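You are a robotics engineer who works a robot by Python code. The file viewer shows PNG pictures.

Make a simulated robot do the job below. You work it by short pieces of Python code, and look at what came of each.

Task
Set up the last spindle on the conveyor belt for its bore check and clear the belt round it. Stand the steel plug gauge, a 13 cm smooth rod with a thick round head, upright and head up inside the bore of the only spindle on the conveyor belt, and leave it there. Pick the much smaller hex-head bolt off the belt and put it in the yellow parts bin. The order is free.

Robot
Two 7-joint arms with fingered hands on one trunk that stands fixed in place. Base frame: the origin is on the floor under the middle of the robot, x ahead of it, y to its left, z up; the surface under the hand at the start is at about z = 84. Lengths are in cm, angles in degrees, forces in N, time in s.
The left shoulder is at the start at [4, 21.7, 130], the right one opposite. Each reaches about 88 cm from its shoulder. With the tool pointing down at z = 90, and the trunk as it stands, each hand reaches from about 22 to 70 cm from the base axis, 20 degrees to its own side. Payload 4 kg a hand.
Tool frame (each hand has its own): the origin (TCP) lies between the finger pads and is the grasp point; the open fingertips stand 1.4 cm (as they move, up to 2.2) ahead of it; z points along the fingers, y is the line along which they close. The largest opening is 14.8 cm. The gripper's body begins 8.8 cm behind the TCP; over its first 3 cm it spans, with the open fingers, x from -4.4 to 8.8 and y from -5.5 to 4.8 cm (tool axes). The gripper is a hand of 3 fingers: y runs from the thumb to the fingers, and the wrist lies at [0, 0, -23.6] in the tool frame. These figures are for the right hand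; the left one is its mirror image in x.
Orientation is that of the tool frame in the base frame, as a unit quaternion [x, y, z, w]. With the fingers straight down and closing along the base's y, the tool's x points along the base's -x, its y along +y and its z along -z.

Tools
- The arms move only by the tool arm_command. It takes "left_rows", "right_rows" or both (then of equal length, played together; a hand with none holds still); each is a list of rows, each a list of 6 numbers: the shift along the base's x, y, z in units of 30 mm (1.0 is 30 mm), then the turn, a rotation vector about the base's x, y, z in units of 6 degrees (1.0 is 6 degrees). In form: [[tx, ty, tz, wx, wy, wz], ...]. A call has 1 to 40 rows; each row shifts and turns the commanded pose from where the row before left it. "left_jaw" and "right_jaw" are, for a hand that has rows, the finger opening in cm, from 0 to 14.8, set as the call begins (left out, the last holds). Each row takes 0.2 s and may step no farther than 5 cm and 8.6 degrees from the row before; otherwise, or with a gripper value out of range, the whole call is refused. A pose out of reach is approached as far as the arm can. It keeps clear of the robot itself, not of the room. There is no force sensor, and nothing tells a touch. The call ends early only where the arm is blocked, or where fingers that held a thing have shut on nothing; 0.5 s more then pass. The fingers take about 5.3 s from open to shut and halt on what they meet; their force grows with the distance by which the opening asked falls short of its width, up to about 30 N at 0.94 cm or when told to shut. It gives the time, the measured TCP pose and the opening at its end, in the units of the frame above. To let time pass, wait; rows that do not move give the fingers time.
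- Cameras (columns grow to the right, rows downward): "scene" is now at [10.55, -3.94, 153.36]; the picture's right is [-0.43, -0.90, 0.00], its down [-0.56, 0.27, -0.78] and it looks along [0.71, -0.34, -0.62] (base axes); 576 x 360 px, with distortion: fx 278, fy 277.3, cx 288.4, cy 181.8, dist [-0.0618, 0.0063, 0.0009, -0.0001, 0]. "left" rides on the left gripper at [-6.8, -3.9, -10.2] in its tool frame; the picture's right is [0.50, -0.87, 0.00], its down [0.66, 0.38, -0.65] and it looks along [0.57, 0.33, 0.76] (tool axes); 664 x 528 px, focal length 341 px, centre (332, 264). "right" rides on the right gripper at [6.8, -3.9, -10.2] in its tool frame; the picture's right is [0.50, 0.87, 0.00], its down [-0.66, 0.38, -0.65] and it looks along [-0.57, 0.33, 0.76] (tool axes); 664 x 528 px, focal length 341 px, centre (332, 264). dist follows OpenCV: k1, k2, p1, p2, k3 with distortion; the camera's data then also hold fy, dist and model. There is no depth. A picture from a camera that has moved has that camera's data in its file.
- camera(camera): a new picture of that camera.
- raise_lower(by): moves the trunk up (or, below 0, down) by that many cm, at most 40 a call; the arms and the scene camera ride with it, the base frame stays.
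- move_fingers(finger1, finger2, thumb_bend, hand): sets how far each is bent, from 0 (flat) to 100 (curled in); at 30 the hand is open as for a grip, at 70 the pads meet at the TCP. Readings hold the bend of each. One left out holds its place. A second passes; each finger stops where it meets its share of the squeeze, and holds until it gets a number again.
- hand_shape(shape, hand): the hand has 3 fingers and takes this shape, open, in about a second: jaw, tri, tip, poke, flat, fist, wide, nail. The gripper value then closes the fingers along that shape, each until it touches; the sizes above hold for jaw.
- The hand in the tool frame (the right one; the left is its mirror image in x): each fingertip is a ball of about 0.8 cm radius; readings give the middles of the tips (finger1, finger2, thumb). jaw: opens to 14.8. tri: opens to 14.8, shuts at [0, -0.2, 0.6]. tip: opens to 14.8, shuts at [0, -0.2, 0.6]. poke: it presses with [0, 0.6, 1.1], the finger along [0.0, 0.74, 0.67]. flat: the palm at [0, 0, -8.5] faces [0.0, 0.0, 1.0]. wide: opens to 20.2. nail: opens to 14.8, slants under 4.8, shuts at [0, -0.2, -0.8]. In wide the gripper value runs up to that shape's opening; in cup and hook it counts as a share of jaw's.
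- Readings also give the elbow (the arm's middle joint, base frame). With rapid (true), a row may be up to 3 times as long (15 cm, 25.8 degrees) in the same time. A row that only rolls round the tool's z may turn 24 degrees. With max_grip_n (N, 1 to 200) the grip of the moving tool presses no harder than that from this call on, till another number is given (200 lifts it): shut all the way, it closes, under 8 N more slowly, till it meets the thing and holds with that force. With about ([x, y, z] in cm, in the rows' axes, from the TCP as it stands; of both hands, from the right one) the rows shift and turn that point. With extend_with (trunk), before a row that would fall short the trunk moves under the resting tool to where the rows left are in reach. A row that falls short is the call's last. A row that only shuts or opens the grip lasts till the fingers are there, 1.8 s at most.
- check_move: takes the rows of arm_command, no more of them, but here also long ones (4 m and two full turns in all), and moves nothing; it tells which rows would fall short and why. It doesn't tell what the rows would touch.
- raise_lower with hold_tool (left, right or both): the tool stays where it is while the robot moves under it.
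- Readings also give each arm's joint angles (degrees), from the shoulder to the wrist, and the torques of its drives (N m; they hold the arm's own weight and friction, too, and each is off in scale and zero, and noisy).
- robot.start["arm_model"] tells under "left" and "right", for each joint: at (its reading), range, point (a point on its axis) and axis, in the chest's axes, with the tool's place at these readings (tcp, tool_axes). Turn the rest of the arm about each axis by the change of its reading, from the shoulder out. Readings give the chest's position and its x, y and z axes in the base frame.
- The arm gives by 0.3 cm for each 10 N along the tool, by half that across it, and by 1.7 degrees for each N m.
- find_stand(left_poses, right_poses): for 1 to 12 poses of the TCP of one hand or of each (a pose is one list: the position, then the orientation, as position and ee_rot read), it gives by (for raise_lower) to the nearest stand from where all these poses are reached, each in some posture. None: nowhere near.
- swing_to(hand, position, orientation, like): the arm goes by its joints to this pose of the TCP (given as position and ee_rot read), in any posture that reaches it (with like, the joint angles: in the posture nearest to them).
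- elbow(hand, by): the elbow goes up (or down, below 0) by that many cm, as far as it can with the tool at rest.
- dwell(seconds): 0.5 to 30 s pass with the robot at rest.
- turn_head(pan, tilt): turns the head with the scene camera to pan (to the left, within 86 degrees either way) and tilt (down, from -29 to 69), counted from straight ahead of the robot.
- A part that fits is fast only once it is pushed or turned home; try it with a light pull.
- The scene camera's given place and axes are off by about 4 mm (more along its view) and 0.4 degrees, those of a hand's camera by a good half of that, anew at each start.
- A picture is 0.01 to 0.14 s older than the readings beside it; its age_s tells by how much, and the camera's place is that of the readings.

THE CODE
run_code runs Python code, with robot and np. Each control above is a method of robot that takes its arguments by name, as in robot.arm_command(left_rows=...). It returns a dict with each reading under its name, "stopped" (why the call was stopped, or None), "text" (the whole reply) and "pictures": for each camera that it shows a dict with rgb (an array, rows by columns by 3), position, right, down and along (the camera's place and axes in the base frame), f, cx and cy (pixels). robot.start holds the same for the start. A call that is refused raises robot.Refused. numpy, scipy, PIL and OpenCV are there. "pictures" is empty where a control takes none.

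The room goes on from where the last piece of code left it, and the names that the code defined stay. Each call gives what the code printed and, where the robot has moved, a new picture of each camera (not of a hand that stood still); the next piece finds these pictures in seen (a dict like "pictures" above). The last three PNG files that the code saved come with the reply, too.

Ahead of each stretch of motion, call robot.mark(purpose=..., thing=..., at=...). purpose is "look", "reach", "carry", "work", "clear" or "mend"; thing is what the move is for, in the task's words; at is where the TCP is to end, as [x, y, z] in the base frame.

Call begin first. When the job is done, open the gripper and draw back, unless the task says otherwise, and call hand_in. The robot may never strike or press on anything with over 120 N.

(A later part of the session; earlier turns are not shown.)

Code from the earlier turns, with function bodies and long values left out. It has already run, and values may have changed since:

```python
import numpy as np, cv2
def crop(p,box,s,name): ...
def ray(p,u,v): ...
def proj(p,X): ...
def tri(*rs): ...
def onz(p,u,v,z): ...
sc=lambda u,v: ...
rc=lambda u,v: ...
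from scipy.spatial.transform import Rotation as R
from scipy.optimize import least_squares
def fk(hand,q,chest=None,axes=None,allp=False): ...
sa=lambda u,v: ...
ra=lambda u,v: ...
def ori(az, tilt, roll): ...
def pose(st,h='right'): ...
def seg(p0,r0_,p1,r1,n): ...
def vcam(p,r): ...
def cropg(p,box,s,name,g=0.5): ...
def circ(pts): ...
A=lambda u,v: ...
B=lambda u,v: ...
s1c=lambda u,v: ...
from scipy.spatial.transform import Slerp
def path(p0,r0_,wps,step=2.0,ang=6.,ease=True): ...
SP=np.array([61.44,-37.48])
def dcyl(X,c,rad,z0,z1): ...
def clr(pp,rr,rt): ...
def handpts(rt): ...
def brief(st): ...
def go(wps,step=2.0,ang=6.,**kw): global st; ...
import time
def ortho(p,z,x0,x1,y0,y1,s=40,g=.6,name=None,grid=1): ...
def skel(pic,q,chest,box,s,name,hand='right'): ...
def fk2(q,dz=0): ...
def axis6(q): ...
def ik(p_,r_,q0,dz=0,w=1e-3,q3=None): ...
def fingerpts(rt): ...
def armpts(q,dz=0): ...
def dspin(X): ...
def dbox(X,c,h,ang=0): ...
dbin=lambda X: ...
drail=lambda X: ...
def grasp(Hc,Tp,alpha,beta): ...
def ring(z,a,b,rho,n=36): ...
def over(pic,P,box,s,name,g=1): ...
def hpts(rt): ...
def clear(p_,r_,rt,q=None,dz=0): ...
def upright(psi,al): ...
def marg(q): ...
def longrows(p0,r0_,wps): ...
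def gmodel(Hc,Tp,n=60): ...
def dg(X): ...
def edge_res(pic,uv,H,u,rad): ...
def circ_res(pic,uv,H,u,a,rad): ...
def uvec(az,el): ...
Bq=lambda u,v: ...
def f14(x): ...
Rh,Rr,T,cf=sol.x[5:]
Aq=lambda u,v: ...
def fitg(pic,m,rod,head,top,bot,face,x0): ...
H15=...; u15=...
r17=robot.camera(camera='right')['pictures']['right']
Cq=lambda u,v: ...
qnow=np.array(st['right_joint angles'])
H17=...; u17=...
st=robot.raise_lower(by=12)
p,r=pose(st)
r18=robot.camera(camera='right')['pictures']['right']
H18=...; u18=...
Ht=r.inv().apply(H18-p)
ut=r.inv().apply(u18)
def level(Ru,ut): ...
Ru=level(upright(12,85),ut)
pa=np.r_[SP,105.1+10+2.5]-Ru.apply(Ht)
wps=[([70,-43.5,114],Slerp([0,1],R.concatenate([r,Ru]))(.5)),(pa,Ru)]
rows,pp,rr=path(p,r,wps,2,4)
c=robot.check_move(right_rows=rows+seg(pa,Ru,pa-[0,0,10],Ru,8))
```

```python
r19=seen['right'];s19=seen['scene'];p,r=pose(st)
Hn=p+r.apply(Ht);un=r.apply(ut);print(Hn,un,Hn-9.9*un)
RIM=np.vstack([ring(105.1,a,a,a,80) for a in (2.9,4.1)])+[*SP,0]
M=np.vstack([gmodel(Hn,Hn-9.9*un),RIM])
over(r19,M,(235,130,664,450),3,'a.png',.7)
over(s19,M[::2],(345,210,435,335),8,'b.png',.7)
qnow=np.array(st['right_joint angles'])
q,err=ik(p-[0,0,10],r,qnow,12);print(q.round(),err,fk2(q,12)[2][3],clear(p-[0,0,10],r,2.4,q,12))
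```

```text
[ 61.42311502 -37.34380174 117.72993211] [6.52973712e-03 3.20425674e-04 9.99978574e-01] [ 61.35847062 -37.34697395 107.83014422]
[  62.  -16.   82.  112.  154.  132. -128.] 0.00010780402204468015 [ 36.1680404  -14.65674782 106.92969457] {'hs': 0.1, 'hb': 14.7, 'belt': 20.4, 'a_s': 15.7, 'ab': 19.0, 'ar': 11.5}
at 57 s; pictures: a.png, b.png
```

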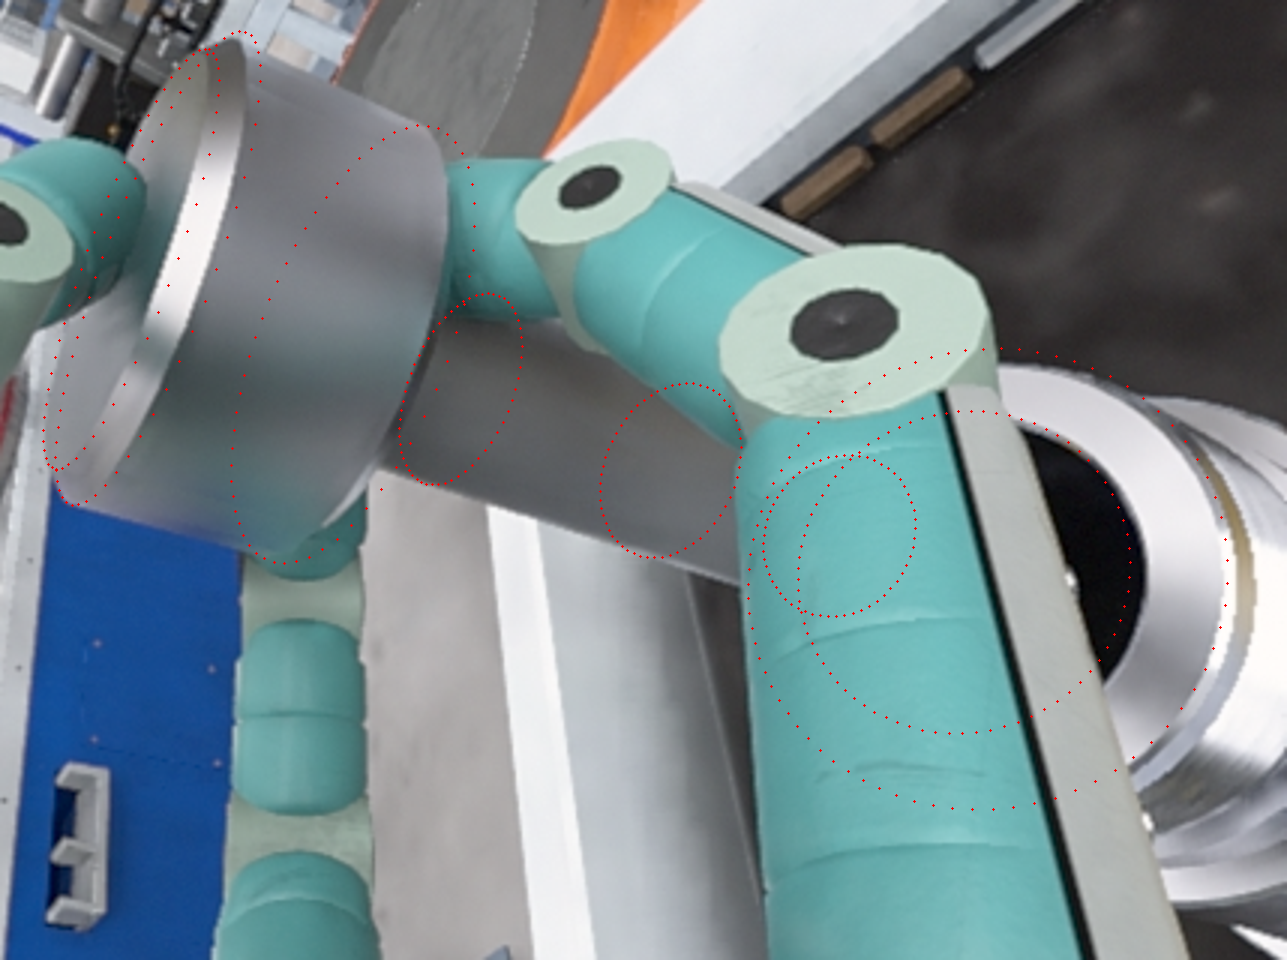

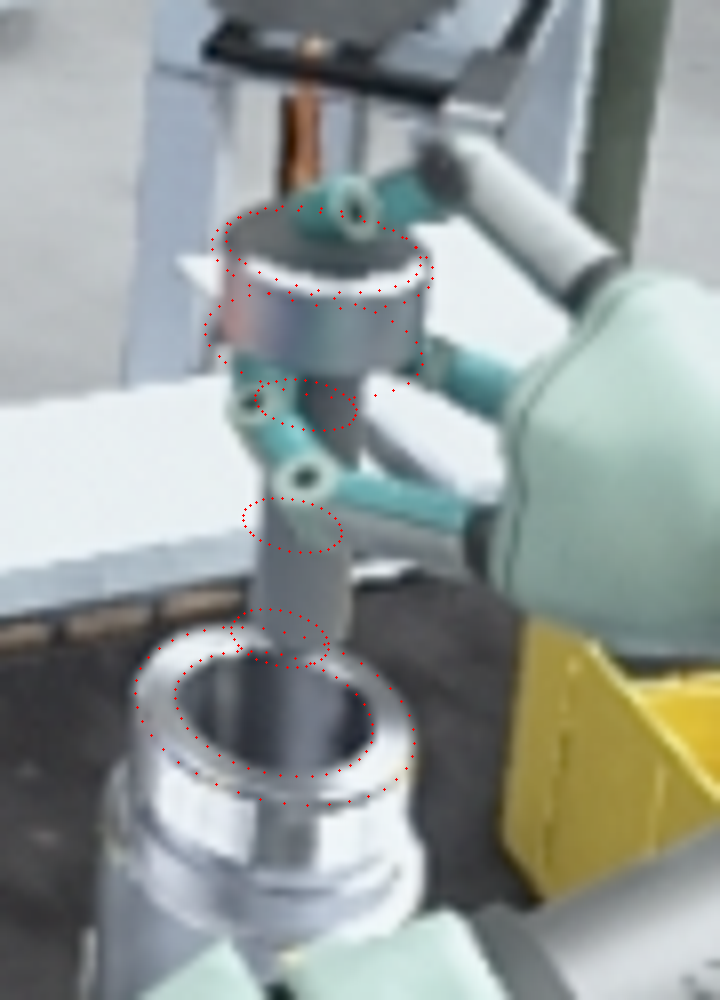

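```python
Dq=lambda u,v:(235+u/3,130+v/3);Eq=lambda u,v:(345+u/8,210+v/8)
Z=np.array([0,0,1.])
def fj(x):
    H=x[:3];u=np.r_[x[3:5],1];u/=np.linalg.norm(u);C=x[5:8]
    o=[edge_res(r19,Dq(*q),H,u,Rr) for q in [(385,468),(560,524),(735,582)]]
    o+=[edge_res(r19,Dq(*q),H,u,Rh) for q in [(248,40),(425,127),(90,505),(260,553)]]
    o+=[circ_res(r19,Dq(*q),H,u,T-cf,Rh) for q in [(245,120),(222,230),(172,342)]]
    o+=[circ_res(r19,Dq(*q),H,u,T,Rh-cf) for q in [(207,110),(186,215),(143,322)]]
    o+=[circ_res(r19,Dq(*q),H,u,cf,Rh) for q in [(447,220),(425,345),(380,450)]]
    o+=[.7*edge_res(s19,Eq(*q),H,u,Rr) for q in [(262,500),(252,600),(365,400),(352,590),(348,630)]]
    o+=[.7*edge_res(s19,Eq(*q),H,u,Rh) for q in [(222,290),(429,300)]]
    o+=[.5*circ_res(s19,Eq(*q),H,u,T-cf,Rh) for q in [(325,294)]]+[.5*circ_res(s19,Eq(*q),H,u,cf,Rh) for q in [(320,376)]]
    o+=[circ_res(r19,Dq(*q),C,Z,0,2.9) for q in [(1025,429),(1100,465),(1143,560),(1130,635),(1103,683)]]
    o+=[circ_res(r19,Dq(*q),C,Z,0,4.05) for q in [(1010,365),(1120,392),(1200,475),(1226,580),(1200,695),(1140,768)]]
    o+=[.7*circ_res(s19,Eq(*q),C,Z,0,2.9) for q in [(178,705),(374,722),(280,775),(260,650)]]
    o+=[.7*circ_res(s19,Eq(*q),C,Z,0,4.1) for q in [(137,700),(412,735),(230,624)]]
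    return o
sol=least_squares(fj,np.r_[Hn,0,0,SP,105.1]);x=sol.x;print(x.round(3),np.round(sol.fun,2))
Ht=r.inv().apply(x[:3]-p);ut=r.inv().apply(np.r_[x[3:5],1]);ut/=np.linalg.norm(ut);C=x[5:8];print(Ht,ut)
Ru=level(r,ut)
for hgt in (3.2,2.9,2.6,2.3,2.0):
    pb=C+[0,0,hgt]-Ru.apply(Ht);o=[]
    for rt in (2.2,3,3.6,4.2,5,6):
        H=hpts(rt);X=pb+Ru.apply(H[:,:3]);o.append(round(float((dcyl(X,C[:2],4.15,84,C[2])-H[:,3]).min()),2))
    print(hgt,pb.round(2),o)
```

```text
[ 6.12900e+01 -3.75450e+01  1.17722e+02  1.70000e-02  2.50000e-02
  6.12420e+01 -3.74990e+01  1.05113e+02] [-0.   -0.03 -0.03 -0.03 -0.05  0.02  0.02  0.02 -0.03  0.08 -0.03 -0.08
 -0.03  0.04 -0.03 -0.05 -0.07 -0.01 -0.06  0.   -0.   -0.06 -0.08  0.15
  0.11  0.03 -0.13 -0.12 -0.06 -0.08  0.1   0.01  0.05  0.1   0.03 -0.03
 -0.03  0.03  0.08 -0.1  -0.04  0.14 -0.14]
[0.17967104 0.69532464 0.23421124] [-0.04385775 -0.99666931 -0.06875167]
3.2 [ 61.03 -37.39 109.03] [0.62, 0.37, 0.2, 0.17, 0.12, 0.16]
2.9 [ 61.03 -37.39 108.73] [0.33, 0.09, -0.08, -0.11, -0.12, -0.01]
2.6 [ 61.03 -37.39 108.43] [0.06, -0.17, -0.34, -0.36, -0.4, -0.08]
2.3 [ 61.03 -37.39 108.13] [-0.2, -0.46, -0.54, -0.57, -0.63, -0.09]
2.0 [ 61.03 -37.39 107.83] [-0.5, -0.76, -0.83, -0.87, -0.85, -0.09]
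at 57 s; pictures: none, as the robot has not moved
```

```python
C=np.array([61.3,-37.5,105.1])
robot.mark(purpose='carry',thing='steel plug gauge',at=[61.1,-37.4,108.9])
go([(C+[0,0,10.5]-Ru.apply(Ht),Ru),(C+[0,0,4.5]-Ru.apply(Ht),Ru)],step=1.0)
r20=robot.camera(camera='right')['pictures']['right'];s20=robot.camera(camera='scene')['pictures']['scene'];p,r=pose(st)
Hn=p+r.apply(Ht);un=r.apply(ut);print(Hn,un)
RIM=np.vstack([ring(0,a,a,a,80) for a in (2.9,4.1)])+C
M=np.vstack([gmodel(Hn,Hn-9.9*un),RIM])
over(r20,M,(235,100,664,420),3,'a.png',.7)
over(s20,M[::2],(340,235,430,345),8,'b.png',.7)
```

```text
t 59.7
stopped None
right_position [61.13, -37.56, 110.36]
right_ee_rot [0.56, -0.47, 0.418, -0.54]
right_width 3.74
right_bend [63.0, 63.0, 58.0]
right_fingertips [[1.91, 1.03, 0.54], [-1.97, 1.24, 0.55], [0.01, -2.81, 0.55]]
right_joint angles [63.4, -15.7, 81.2, 113.3, 152.7, 134.3, -127.5]
right_joint torques [21.31, 0.83, -8.96, 2.9, 2.39, 1.5, 0.0]
right_elbow [36.59, -14.7, 107.23]
chest position [0.65, -0.19, 124.06]
tilt 86.1 az 12.3
[ 61.34389091 -37.66916474 109.64379704] [-0.00156504  0.0042198   0.99998987]
at 60 s; pictures: scene, right, a.png, b.png
```

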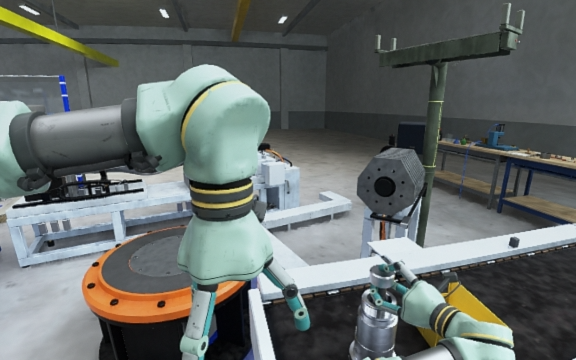

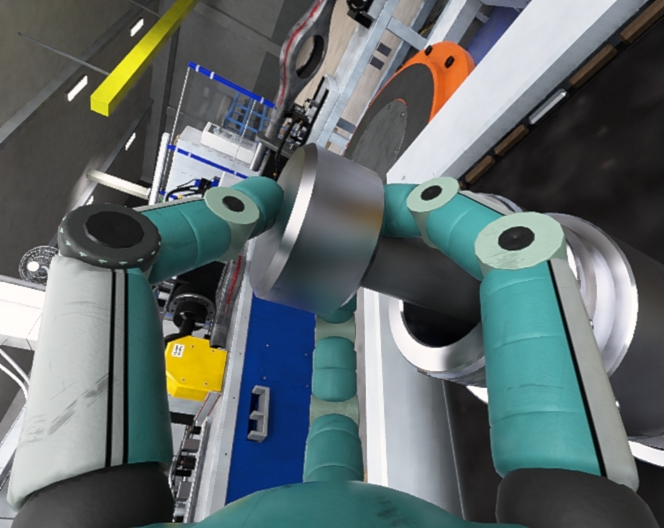

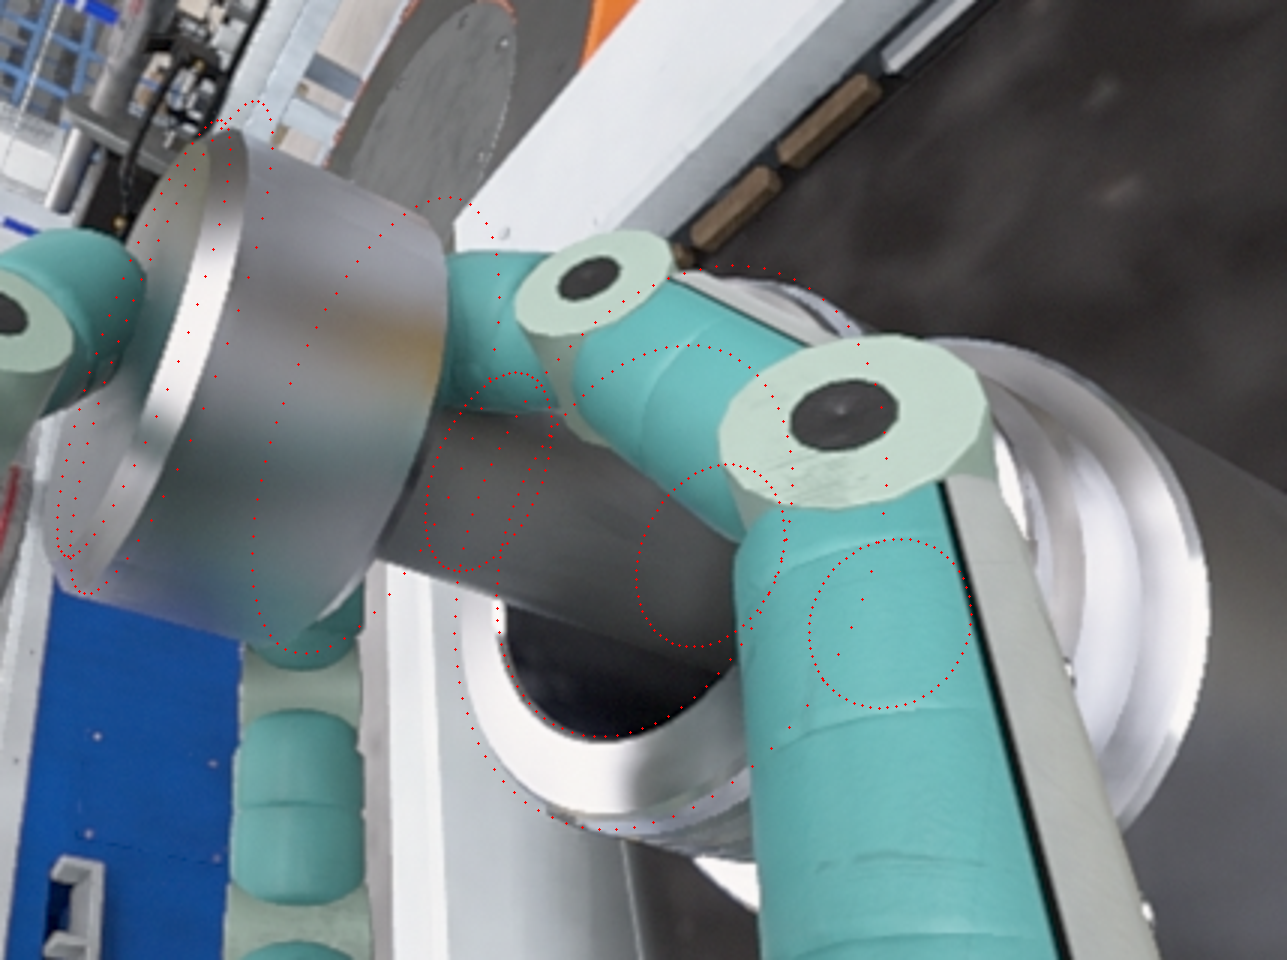

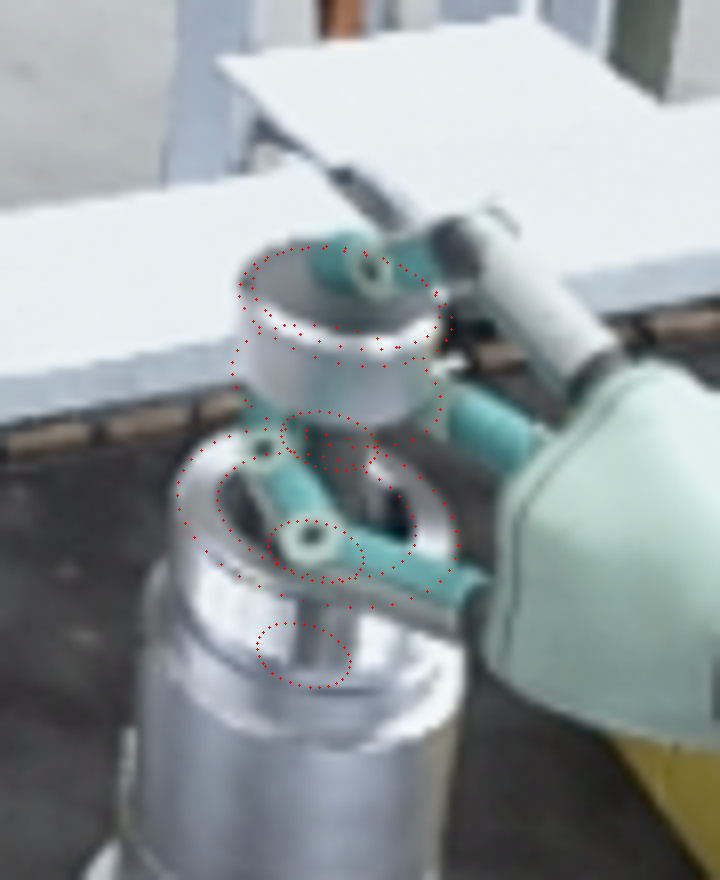

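```python
robot.mark(purpose='carry',thing='steel plug gauge',at=[61.1,-37.5,108.9])
if go([(p+[-.03,.05,-1.48],r)],step=.5):
    robot.mark(purpose='clear',thing='steel plug gauge',at=[61.1,-37.5,108.9])
    st=robot.arm_command(right_rows=[[0]*6],right_jaw=9.2);brief(st)
    s21=robot.camera(camera='scene')['pictures']['scene'];cropg(s21,(340,235,430,360),8,'b.png',.7)
```

```text
t 61.1
stopped None
right_position [60.88, -37.51, 108.87]
right_ee_rot [0.56, -0.471, 0.418, -0.539]
right_width 3.76
right_bend [63.0, 63.0, 58.0]
right_fingertips [[1.81, 1.08, 0.5], [-1.97, 1.24, 0.55], [0.01, -2.81, 0.55]]
right_joint angles [62.3, -15.9, 82.7, 112.5, 154.5, 133.2, -128.5]
right_joint torques [21.09, 0.89, -8.78, 2.52, 2.45, 1.44, 0.01]
right_elbow [36.0, -14.44, 106.61]
chest position [0.65, -0.19, 124.06]
tilt 86.0 az 12.1
t 63.4
stopped None
right_position [60.91, -37.49, 108.92]
right_ee_rot [0.56, -0.47, 0.419, -0.539]
right_width 9.31
right_bend [45.0, 45.0, 45.0]
right_fingertips [[4.78, 2.61, 0.57], [-4.65, 2.71, 0.59], [0.07, -5.39, 0.55]]
right_joint angles [62.5, -15.9, 82.8, 112.2, 154.7, 132.9, -128.6]
right_joint torques [16.55, 0.34, -6.46, 1.1, 0.8, 0.52, 0.02]
right_elbow [36.12, -14.94, 106.56]
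chest position [0.64, -0.03, 123.99]
tilt 86.1 az 12.1
at 63 s; pictures: scene, right, b.png
```

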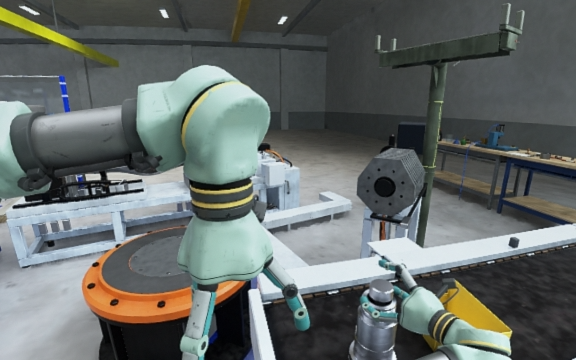

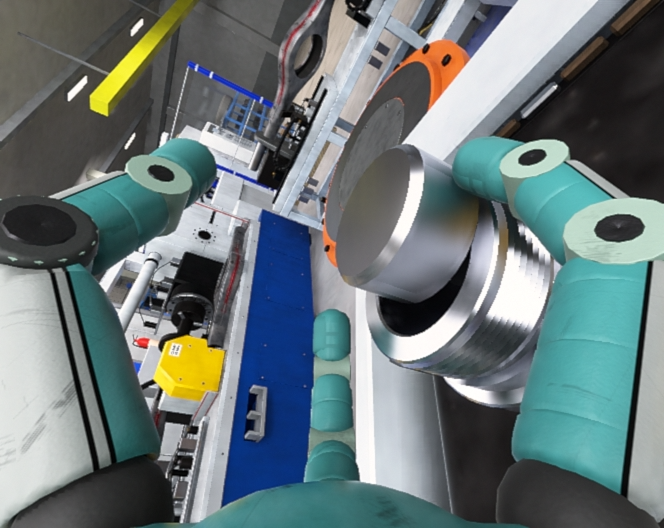

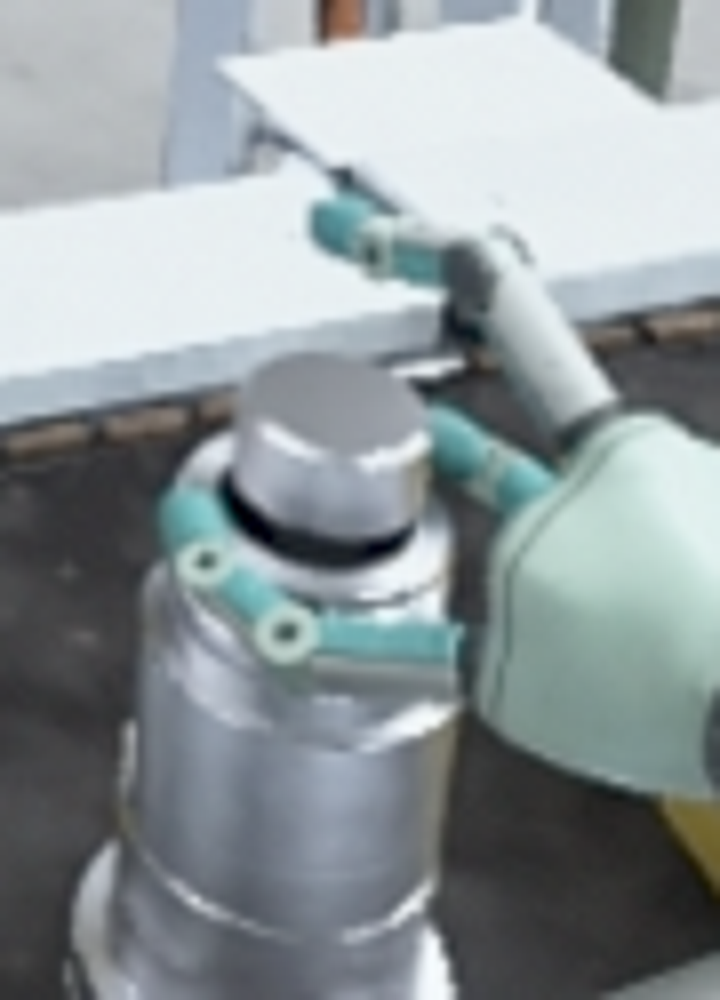

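```python
time.sleep(1)
r21=robot.camera(camera='right')['pictures']['right'];cropg(r21,(320,125,570,390),4,'a.png',.8)
```

```text
at 63 s; pictures: a.png
```

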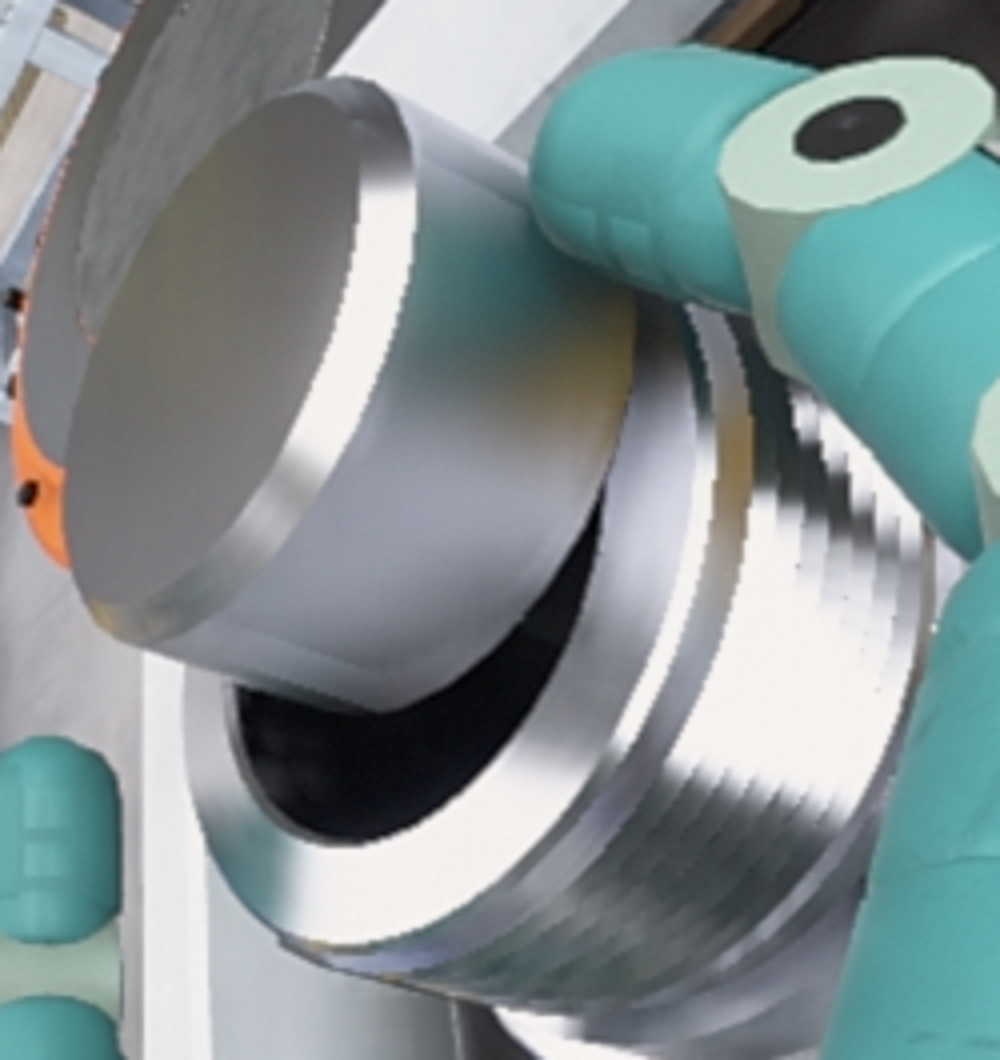

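```python
Fq=lambda u,v:(320+u/4,125+v/4);Gq=lambda u,v:(340+u/8,235+v/8)
def fj2(x,w=.5):
    H=x[:3];u=np.r_[x[3:5],1];u/=np.linalg.norm(u);C=x[5:8];Rh_,Rb,Ro=x[8:11]
    o=[edge_res(r21,Fq(*q),H,u,Rh_) for q in [(400,96),(525,162),(170,657),(310,703)]]
    o+=[circ_res(r21,Fq(*q),H,u,T-cf,Rh_) for q in [(417,200),(395,330),(345,445),(275,555),(140,645),(350,77)]]
    o+=[circ_res(r21,Fq(*q),H,u,T,Rh_-cf) for q in [(359,190),(337,310),(295,420),(220,540),(120,606),(65,500),(100,330),(165,205),(250,115),(320,92)]]
    o+=[circ_res(r21,Fq(*q),H,u,cf,Rh_) for q in [(634,330),(608,470),(525,615),(430,692)]]
    o+=[circ_res(r21,Fq(*q),C,Z,-.05,Rb) for q in [(237,700),(262,785),(350,843),(450,805),(540,695),(592,570)]]
    o+=[circ_res(r21,Fq(*q),C,Z,0,Ro) for q in [(184,700),(208,840),(280,932),(370,945),(500,880),(610,745),(675,590),(698,430),(685,330)]]
    o+=[w*edge_res(s21,Gq(*q),H,u,Rh_) for q in [(235,440),(429,460)]]
    o+=[w*circ_res(s21,Gq(*q),H,u,T,Rh_-cf) for q in [(330,353),(345,456)]]
    o+=[w*circ_res(s21,Gq(*q),C,Z,0,Rb) for q in [(221,490),(330,567),(414,530)]]
    o+=[w*circ_res(s21,Gq(*q),C,Z,-.1,Ro+.15) for q in [(178,475),(454,535)]]
    return o+[Rh_-2.9]
sol=least_squares(fj2,np.r_[62,-38,105.1,0,0,SP,105.1,2.9,2.9,3.95]);x=sol.x;print(x.round(3),np.round(sol.fun,2))
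print('lean',np.degrees(np.hypot(*x[3:5])),'offset',x[:3]-x[5:8])
```

```text
[ 6.21050e+01 -3.83780e+01  1.04915e+02 -5.00000e-03 -3.00000e-03
  6.12030e+01 -3.74780e+01  1.05003e+02  2.88700e+00  2.89100e+00
  3.93100e+00] [-0.02 -0.    0.   -0.    0.01 -0.01  0.02  0.02 -0.    0.03 -0.02 -0.
 -0.01 -0.04 -0.06  0.04  0.01  0.01  0.03 -0.05  0.03  0.   -0.01  0.01
  0.04  0.03 -0.05 -0.06 -0.02 -0.02  0.02  0.04 -0.02 -0.02 -0.01  0.01
  0.03  0.03 -0.01 -0.02 -0.04 -0.15  0.13  0.    0.24  0.01 -0.1   0.01
 -0.01]
lean 0.3595886445737145 offset [ 0.9011371  -0.89968752 -0.08727129]
at 63 s; pictures: none, as the robot has not moved
```

```python
p,r=pose(st)
pc=r21['position']-r.apply([6.8,-3.9,-10.2]);print(pc-p)
hT=r.inv().apply(x[:3]-pc);cTt=r.inv().apply(x[5:8]-pc);print(hT,cTt)
off=(x[:3]-x[5:8])*[1,1,0]
d=r.apply([hT[0],0,0])+r.apply([0,0,hT[2]-0.12-0.6])*[1,1,0];d[2]=0.2
for f,rt in [(0,5.4),(.5,4.8),(1,4.15)]:
    H=hpts(rt);X=pc+f*d+r.apply(H[:,:3]);print(f,round(float((dcyl(X,x[5:7],4.1,84,x[7])-H[:,3]).min()),2),X[[0,15]].round(2))
print(d,off)
```

```text
[-0.11369955  0.16277165 -0.01156463]
[1.44748453 3.85988436 1.3287927 ] [0.37774662 3.86018579 0.63254368]
0 0.13 [[ 62.12 -41.72 106.  ]
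 [ 60.18 -32.58 106.35]]
0.5 0.53 [[ 62.48 -41.86 106.42]
 [ 60.76 -33.73 106.73]]
1 0.47 [[ 62.84 -41.96 106.87]
 [ 61.35 -34.94 107.14]]
[ 0.89420935 -1.28727249  0.2       ] [ 0.9011371  -0.89968752 -0.        ]
at 63 s; pictures: none, as the robot has not moved
```

```python
d=r.apply([1.22,0,.68]);d[2]=0.05
robot.mark(purpose='mend',thing='steel plug gauge',at=[float(v) for v in (p+d).round(1)])
st=robot.arm_command(right_rows=seg(p,r,p+d,r,3))
st=robot.arm_command(right_rows=[[0]*6]*2,right_jaw=5.9,max_grip_n=18);brief(st)
r22=robot.camera(camera='right')['pictures']['right'];cropg(r22,(300,135,550,400),4,'a.png',.8)
```

```text
t 66.2
stopped None
right_position [61.94, -38.58, 108.99]
right_ee_rot [0.559, -0.47, 0.419, -0.54]
right_width 6.03
right_bend [52.0, 52.0, 54.0]
right_fingertips [[3.64, 2.1, 0.7], [-3.44, 2.18, 0.82], [0.03, -3.7, 0.67]]
right_joint angles [63.5, -14.2, 83.3, 109.1, 155.0, 131.1, -128.4]
right_joint torques [17.1, 0.85, -7.29, 1.64, 0.67, 0.57, 0.08]
right_elbow [36.59, -15.63, 107.21]
chest position [0.62, -0.03, 123.99]
tilt 86.2 az 12.1
at 66 s; pictures: scene, right, a.png
```

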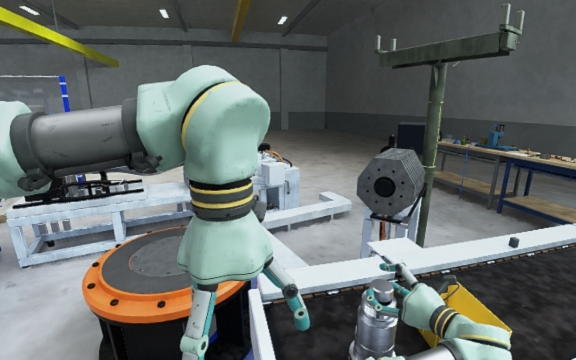

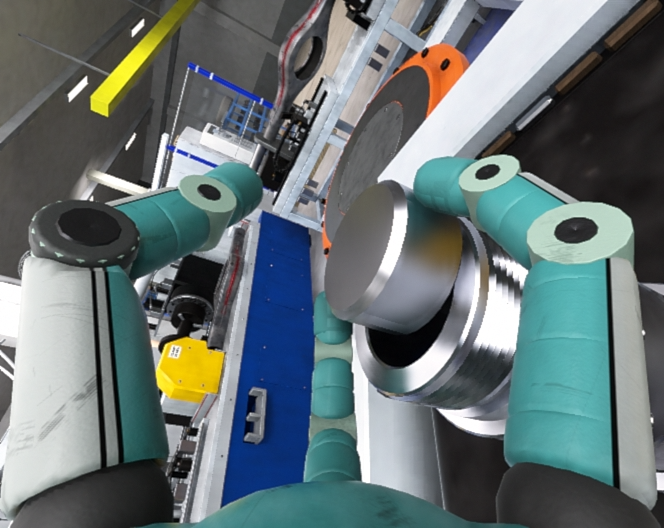

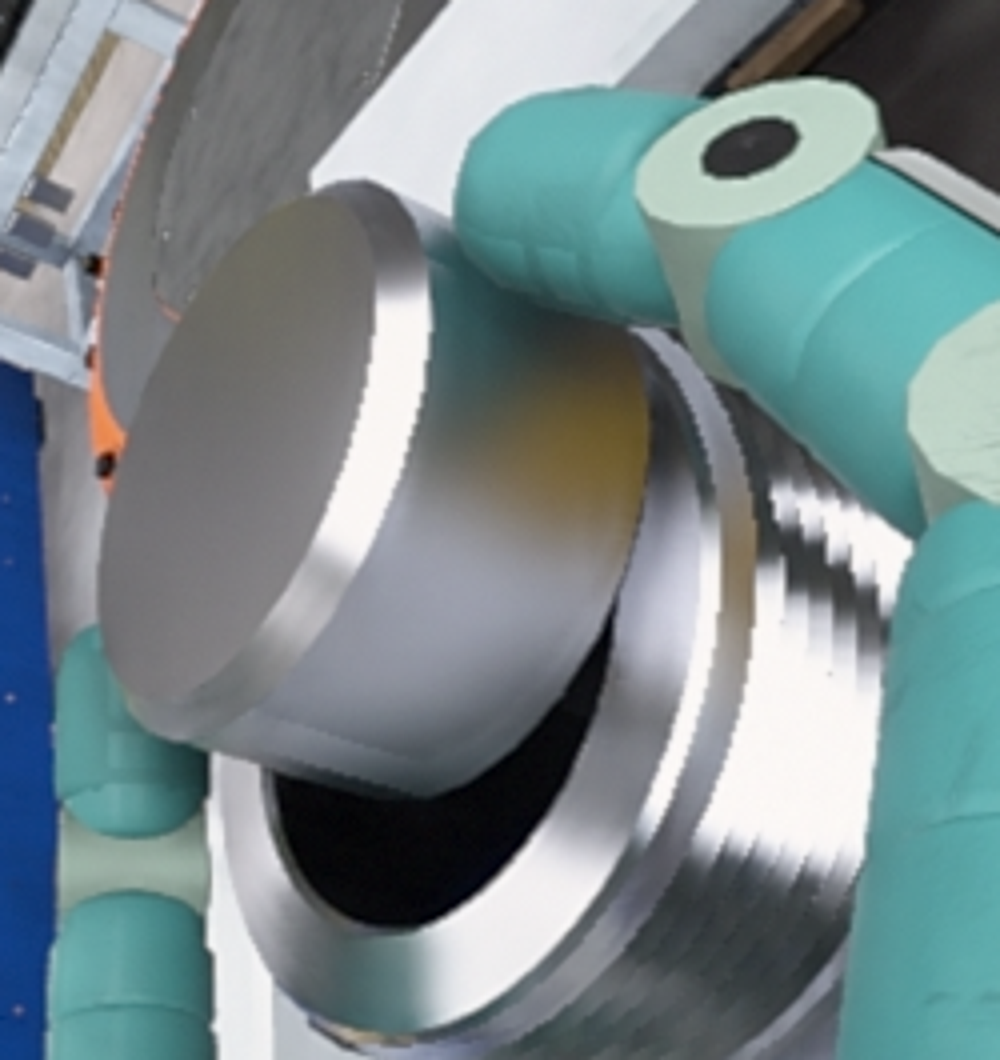

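```python
p,r=pose(st)
robot.mark(purpose='mend',thing='steel plug gauge',at=[float(v) for v in (p-off).round(1)])
steps=[[0,0,.15]]+[list(-off/5)]*5+[[0,0,-.15]]
st=robot.arm_command(right_rows=[[float(v)/3 for v in s_]+[0,0,0] for s_ in steps]);brief(st)
r23=robot.camera(camera='right')['pictures']['right'];cropg(r23,(300,135,550,400),4,'a.png',.8)
s23=robot.camera(camera='scene')['pictures']['scene'];cropg(s23,(340,235,430,360),8,'b.png',.7)
```

```text
t 68.3
stopped None
right_position [61.12, -37.61, 108.9]
right_ee_rot [0.557, -0.472, 0.418, -0.541]
right_width 6.03
right_bend [53.0, 53.0, 54.0]
right_fingertips [[3.36, 1.86, 0.58], [-3.49, 1.94, 0.6], [0.03, -3.7, 0.67]]
right_joint angles [62.4, -15.7, 82.7, 111.9, 154.9, 132.7, -128.1]
right_joint torques [19.14, 0.3, -8.02, 2.45, 1.62, 1.21, 0.16]
right_elbow [35.86, -14.5, 106.53]
chest position [0.69, -0.15, 124.02]
tilt 86.2 az 12.0
at 68 s; pictures: scene, right, a.png, b.png
```

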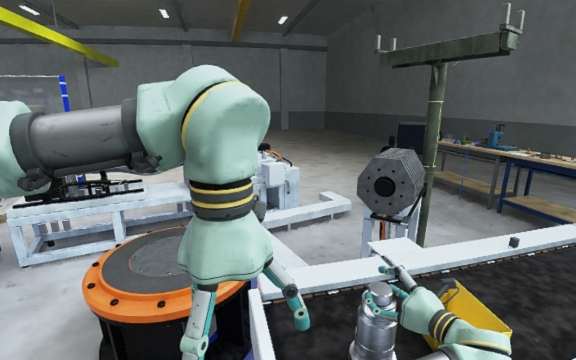

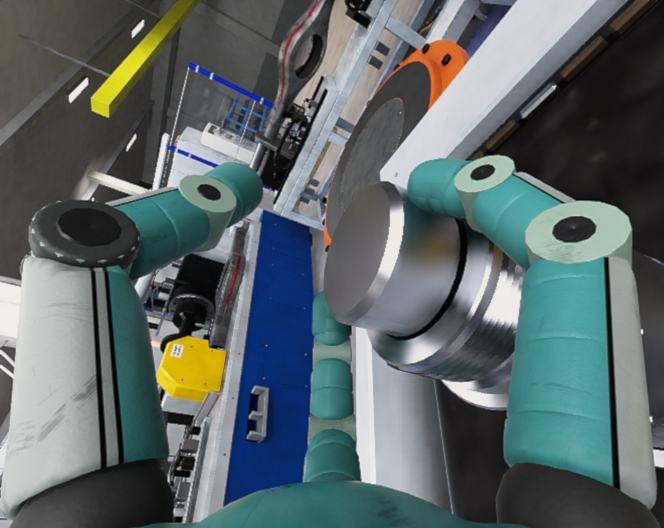

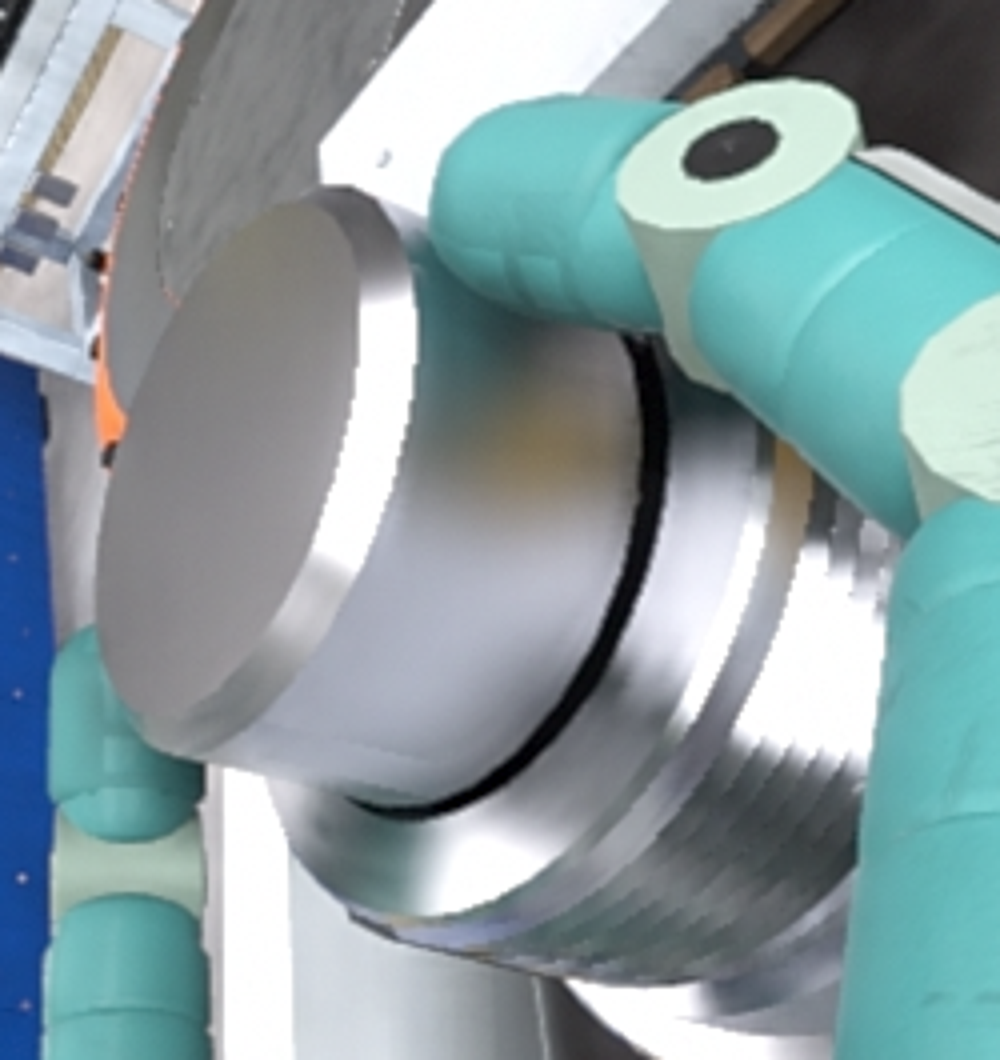

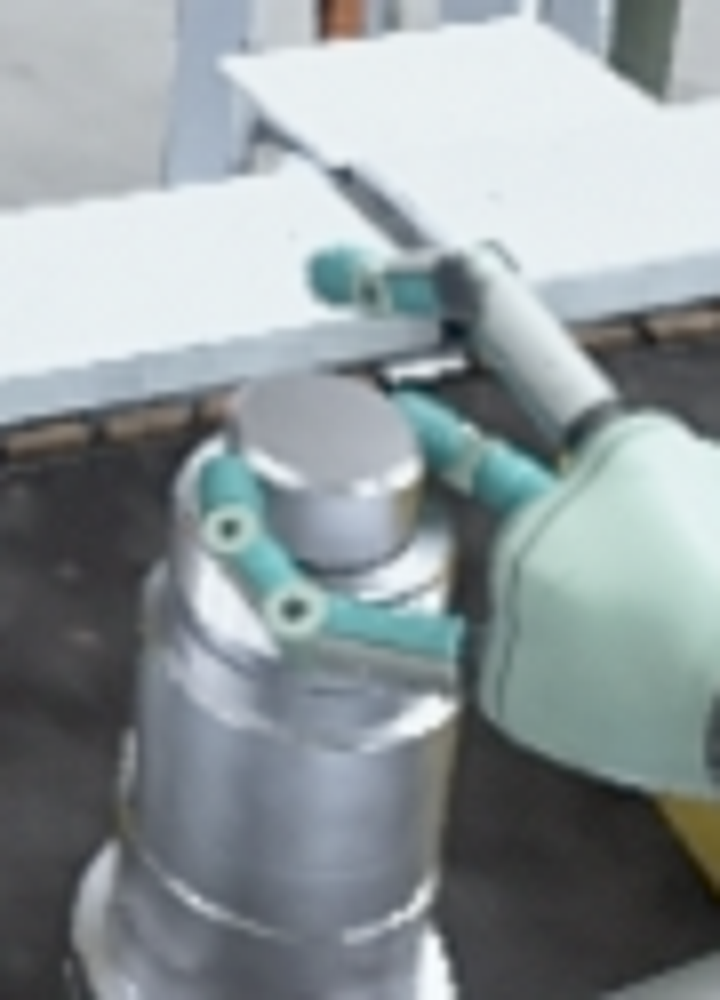

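```python
Hq=lambda u,v:(300+u/4,135+v/4)
def fj3(x):
    H=x[:3];u=np.r_[x[3:5],1];u/=np.linalg.norm(u);C=x[5:8];Rh_,Rb,Ro=2.887,2.891,3.931
    o=[edge_res(r23,Hq(*q),H,u,Rh_) for q in [(395,203),(425,219),(200,760),(330,794)]]
    o+=[circ_res(r23,Hq(*q),H,u,T-cf,Rh_) for q in [(417,330),(403,460),(362,575),(285,690),(165,753),(340,185)]]
    o+=[circ_res(r23,Hq(*q),H,u,T,Rh_-cf) for q in [(359,320),(345,440),(310,550),(235,668),(150,720),(96,590),(125,420),(185,297),(250,223),(305,198)]]
    o+=[circ_res(r23,Hq(*q),H,u,cf,Rh_) for q in [(627,350),(642,460),(615,595),(545,720),(450,797)]]
    o+=[circ_res(r23,Hq(*q),C,Z,-.05,Rb) for q in [(655,350),(667,460),(637,605),(565,728),(470,805),(410,820),(355,803)]]
    o+=[circ_res(r23,Hq(*q),C,Z,0,Ro) for q in [(270,790),(300,862),(420,916),(550,860),(670,720),(740,530),(757,430)]]
    o+=[.5*edge_res(s23,Gq(*q),H,u,Rh_) for q in [(228,420),(420,485)]]
    o+=[.5*circ_res(s23,Gq(*q),H,u,T,Rh_-cf) for q in [(325,373),(335,480)]]
    o+=[.5*circ_res(s23,Gq(*q),C,Z,0,Rb) for q in [(330,572)]]
    o+=[.5*circ_res(s23,Gq(*q),C,Z,-.1,Ro+.15) for q in [(176,485),(454,535)]]
    return o
sol=least_squares(fj3,np.r_[SP,105.1,0,0,SP,105.1]);x3=sol.x;print(x3.round(3),np.round(sol.fun,2))
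print('lean',np.degrees(np.hypot(*x3[3:5])),'offset',x3[:3]-x3[5:8])
```

```text
[ 6.11640e+01 -3.74700e+01  1.04861e+02 -3.10000e-02  3.00000e-03
  6.11390e+01 -3.74730e+01  1.05004e+02] [-0.02 -0.04 -0.02  0.01  0.02 -0.02 -0.02  0.03  0.    0.03  0.01 -0.01
 -0.03 -0.03 -0.08  0.06  0.03  0.03  0.02 -0.06  0.    0.   -0.   -0.
 -0.   -0.09 -0.03 -0.05 -0.04 -0.05 -0.08 -0.09  0.06  0.01  0.04  0.04
  0.02  0.07  0.02  0.02 -0.08 -0.2   0.22  0.19 -0.09  0.03]
lean 1.76225709516243 offset [ 0.02466905  0.0031915  -0.14312683]
at 68 s; pictures: none, as the robot has not moved
```

```python
robot.mark(purpose='clear',thing='steel plug gauge',at=st['right_position'])
st=robot.arm_command(right_rows=[[0]*6],right_jaw=9.2);brief(st)
time.sleep(1)
r24=robot.camera(camera='right')['pictures']['right'];cropg(r24,(300,135,550,400),4,'a.png',.8)
```

```text
t 69.3
stopped None
right_position [61.04, -37.58, 108.91]
right_ee_rot [0.557, -0.472, 0.416, -0.542]
right_width 9.23
right_bend [45.0, 45.0, 45.0]
right_fingertips [[4.61, 2.7, 0.55], [-4.61, 2.72, 0.55], [0.02, -5.47, 0.6]]
right_joint angles [62.5, -15.7, 82.8, 111.9, 154.9, 132.7, -127.9]
right_joint torques [16.44, 1.2, -6.45, 1.42, 0.78, 0.3, 0.0]
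right_elbow [36.18, -14.71, 106.5]
chest position [0.46, -0.09, 124.07]
tilt 86.2 az 12.2
at 69 s; pictures: scene, right, a.png
```

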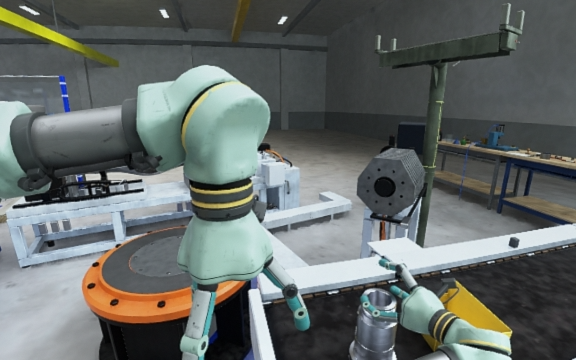

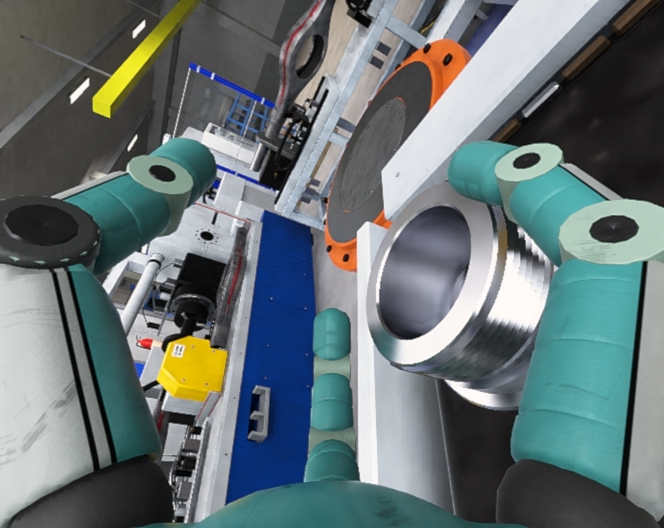

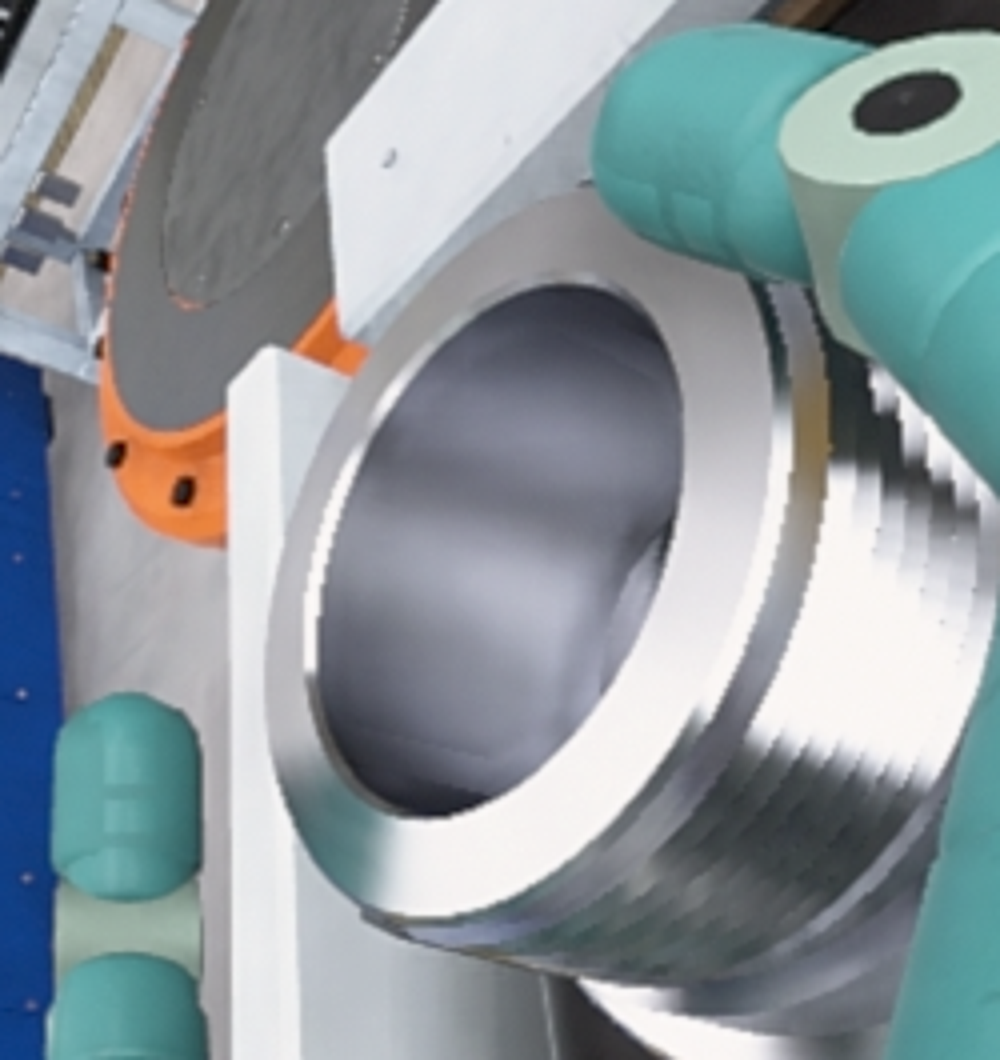

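```python
p,r=pose(st)
Re=upright(5,45);pe=np.array([60,-34,126])
c_=vcam(pe,Re);print(c_['position'],proj(c_,np.array([[*SP,105],[63,-66,86]])))
wps=[(p+[-.5,0,5],r),(pe,Re)]
rows,pp,rr=path(p,r,wps,2.2,5)
print([clear(a,b,min(5.4+.28*i,8.2))['hs'] for i,(a,b) in enumerate(zip(pp,rr))])
robot.mark(purpose='clear',thing='steel plug gauge',at=[60,-34,126])
if go(wps,2.2,5,right_jaw=14.8):
    r25=robot.camera(camera='right')['pictures']['right'];uv=proj(r25,np.array([*SP,105.]))[0].astype(int)
    cropg(r25,(uv[0]-70,uv[1]-70,uv[0]+70,uv[1]+70),7,'a.png',.6);print(uv,r25['position'])
```

```text
[ 56.21053203 -41.31282329 135.98184092] [[ 504.02849297  166.38447383]
 [ 869.17786899 -129.42311988]]
[0.1, 1.0, 2.9, 4.7, 6.5, 8.1, 9.6, 10.9, 12.2, 13.5, 14.7, 16.1, 16.8]
t 72.3
stopped None
right_position [60.15, -34.0, 125.89]
right_ee_rot [0.682, -0.624, 0.259, -0.28]
right_width 14.66
right_bend [30.0, 30.0, 30.0]
right_fingertips [[7.07, 4.07, 0.5], [-7.04, 4.1, 0.53], [0.05, -8.14, 0.64]]
right_joint angles [71.9, 34.6, -12.1, 102.9, 151.5, 164.5, -56.9]
right_joint torques [17.52, 3.05, 2.33, 0.62, -0.16, -0.52, 0.1]
right_elbow [34.04, -41.82, 116.24]
chest position [0.52, -0.25, 123.82]
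tilt 44.8 az 4.8
[505 164] [ 56.2  -41.21 136.03]
at 72 s; pictures: scene, right, a.png
```

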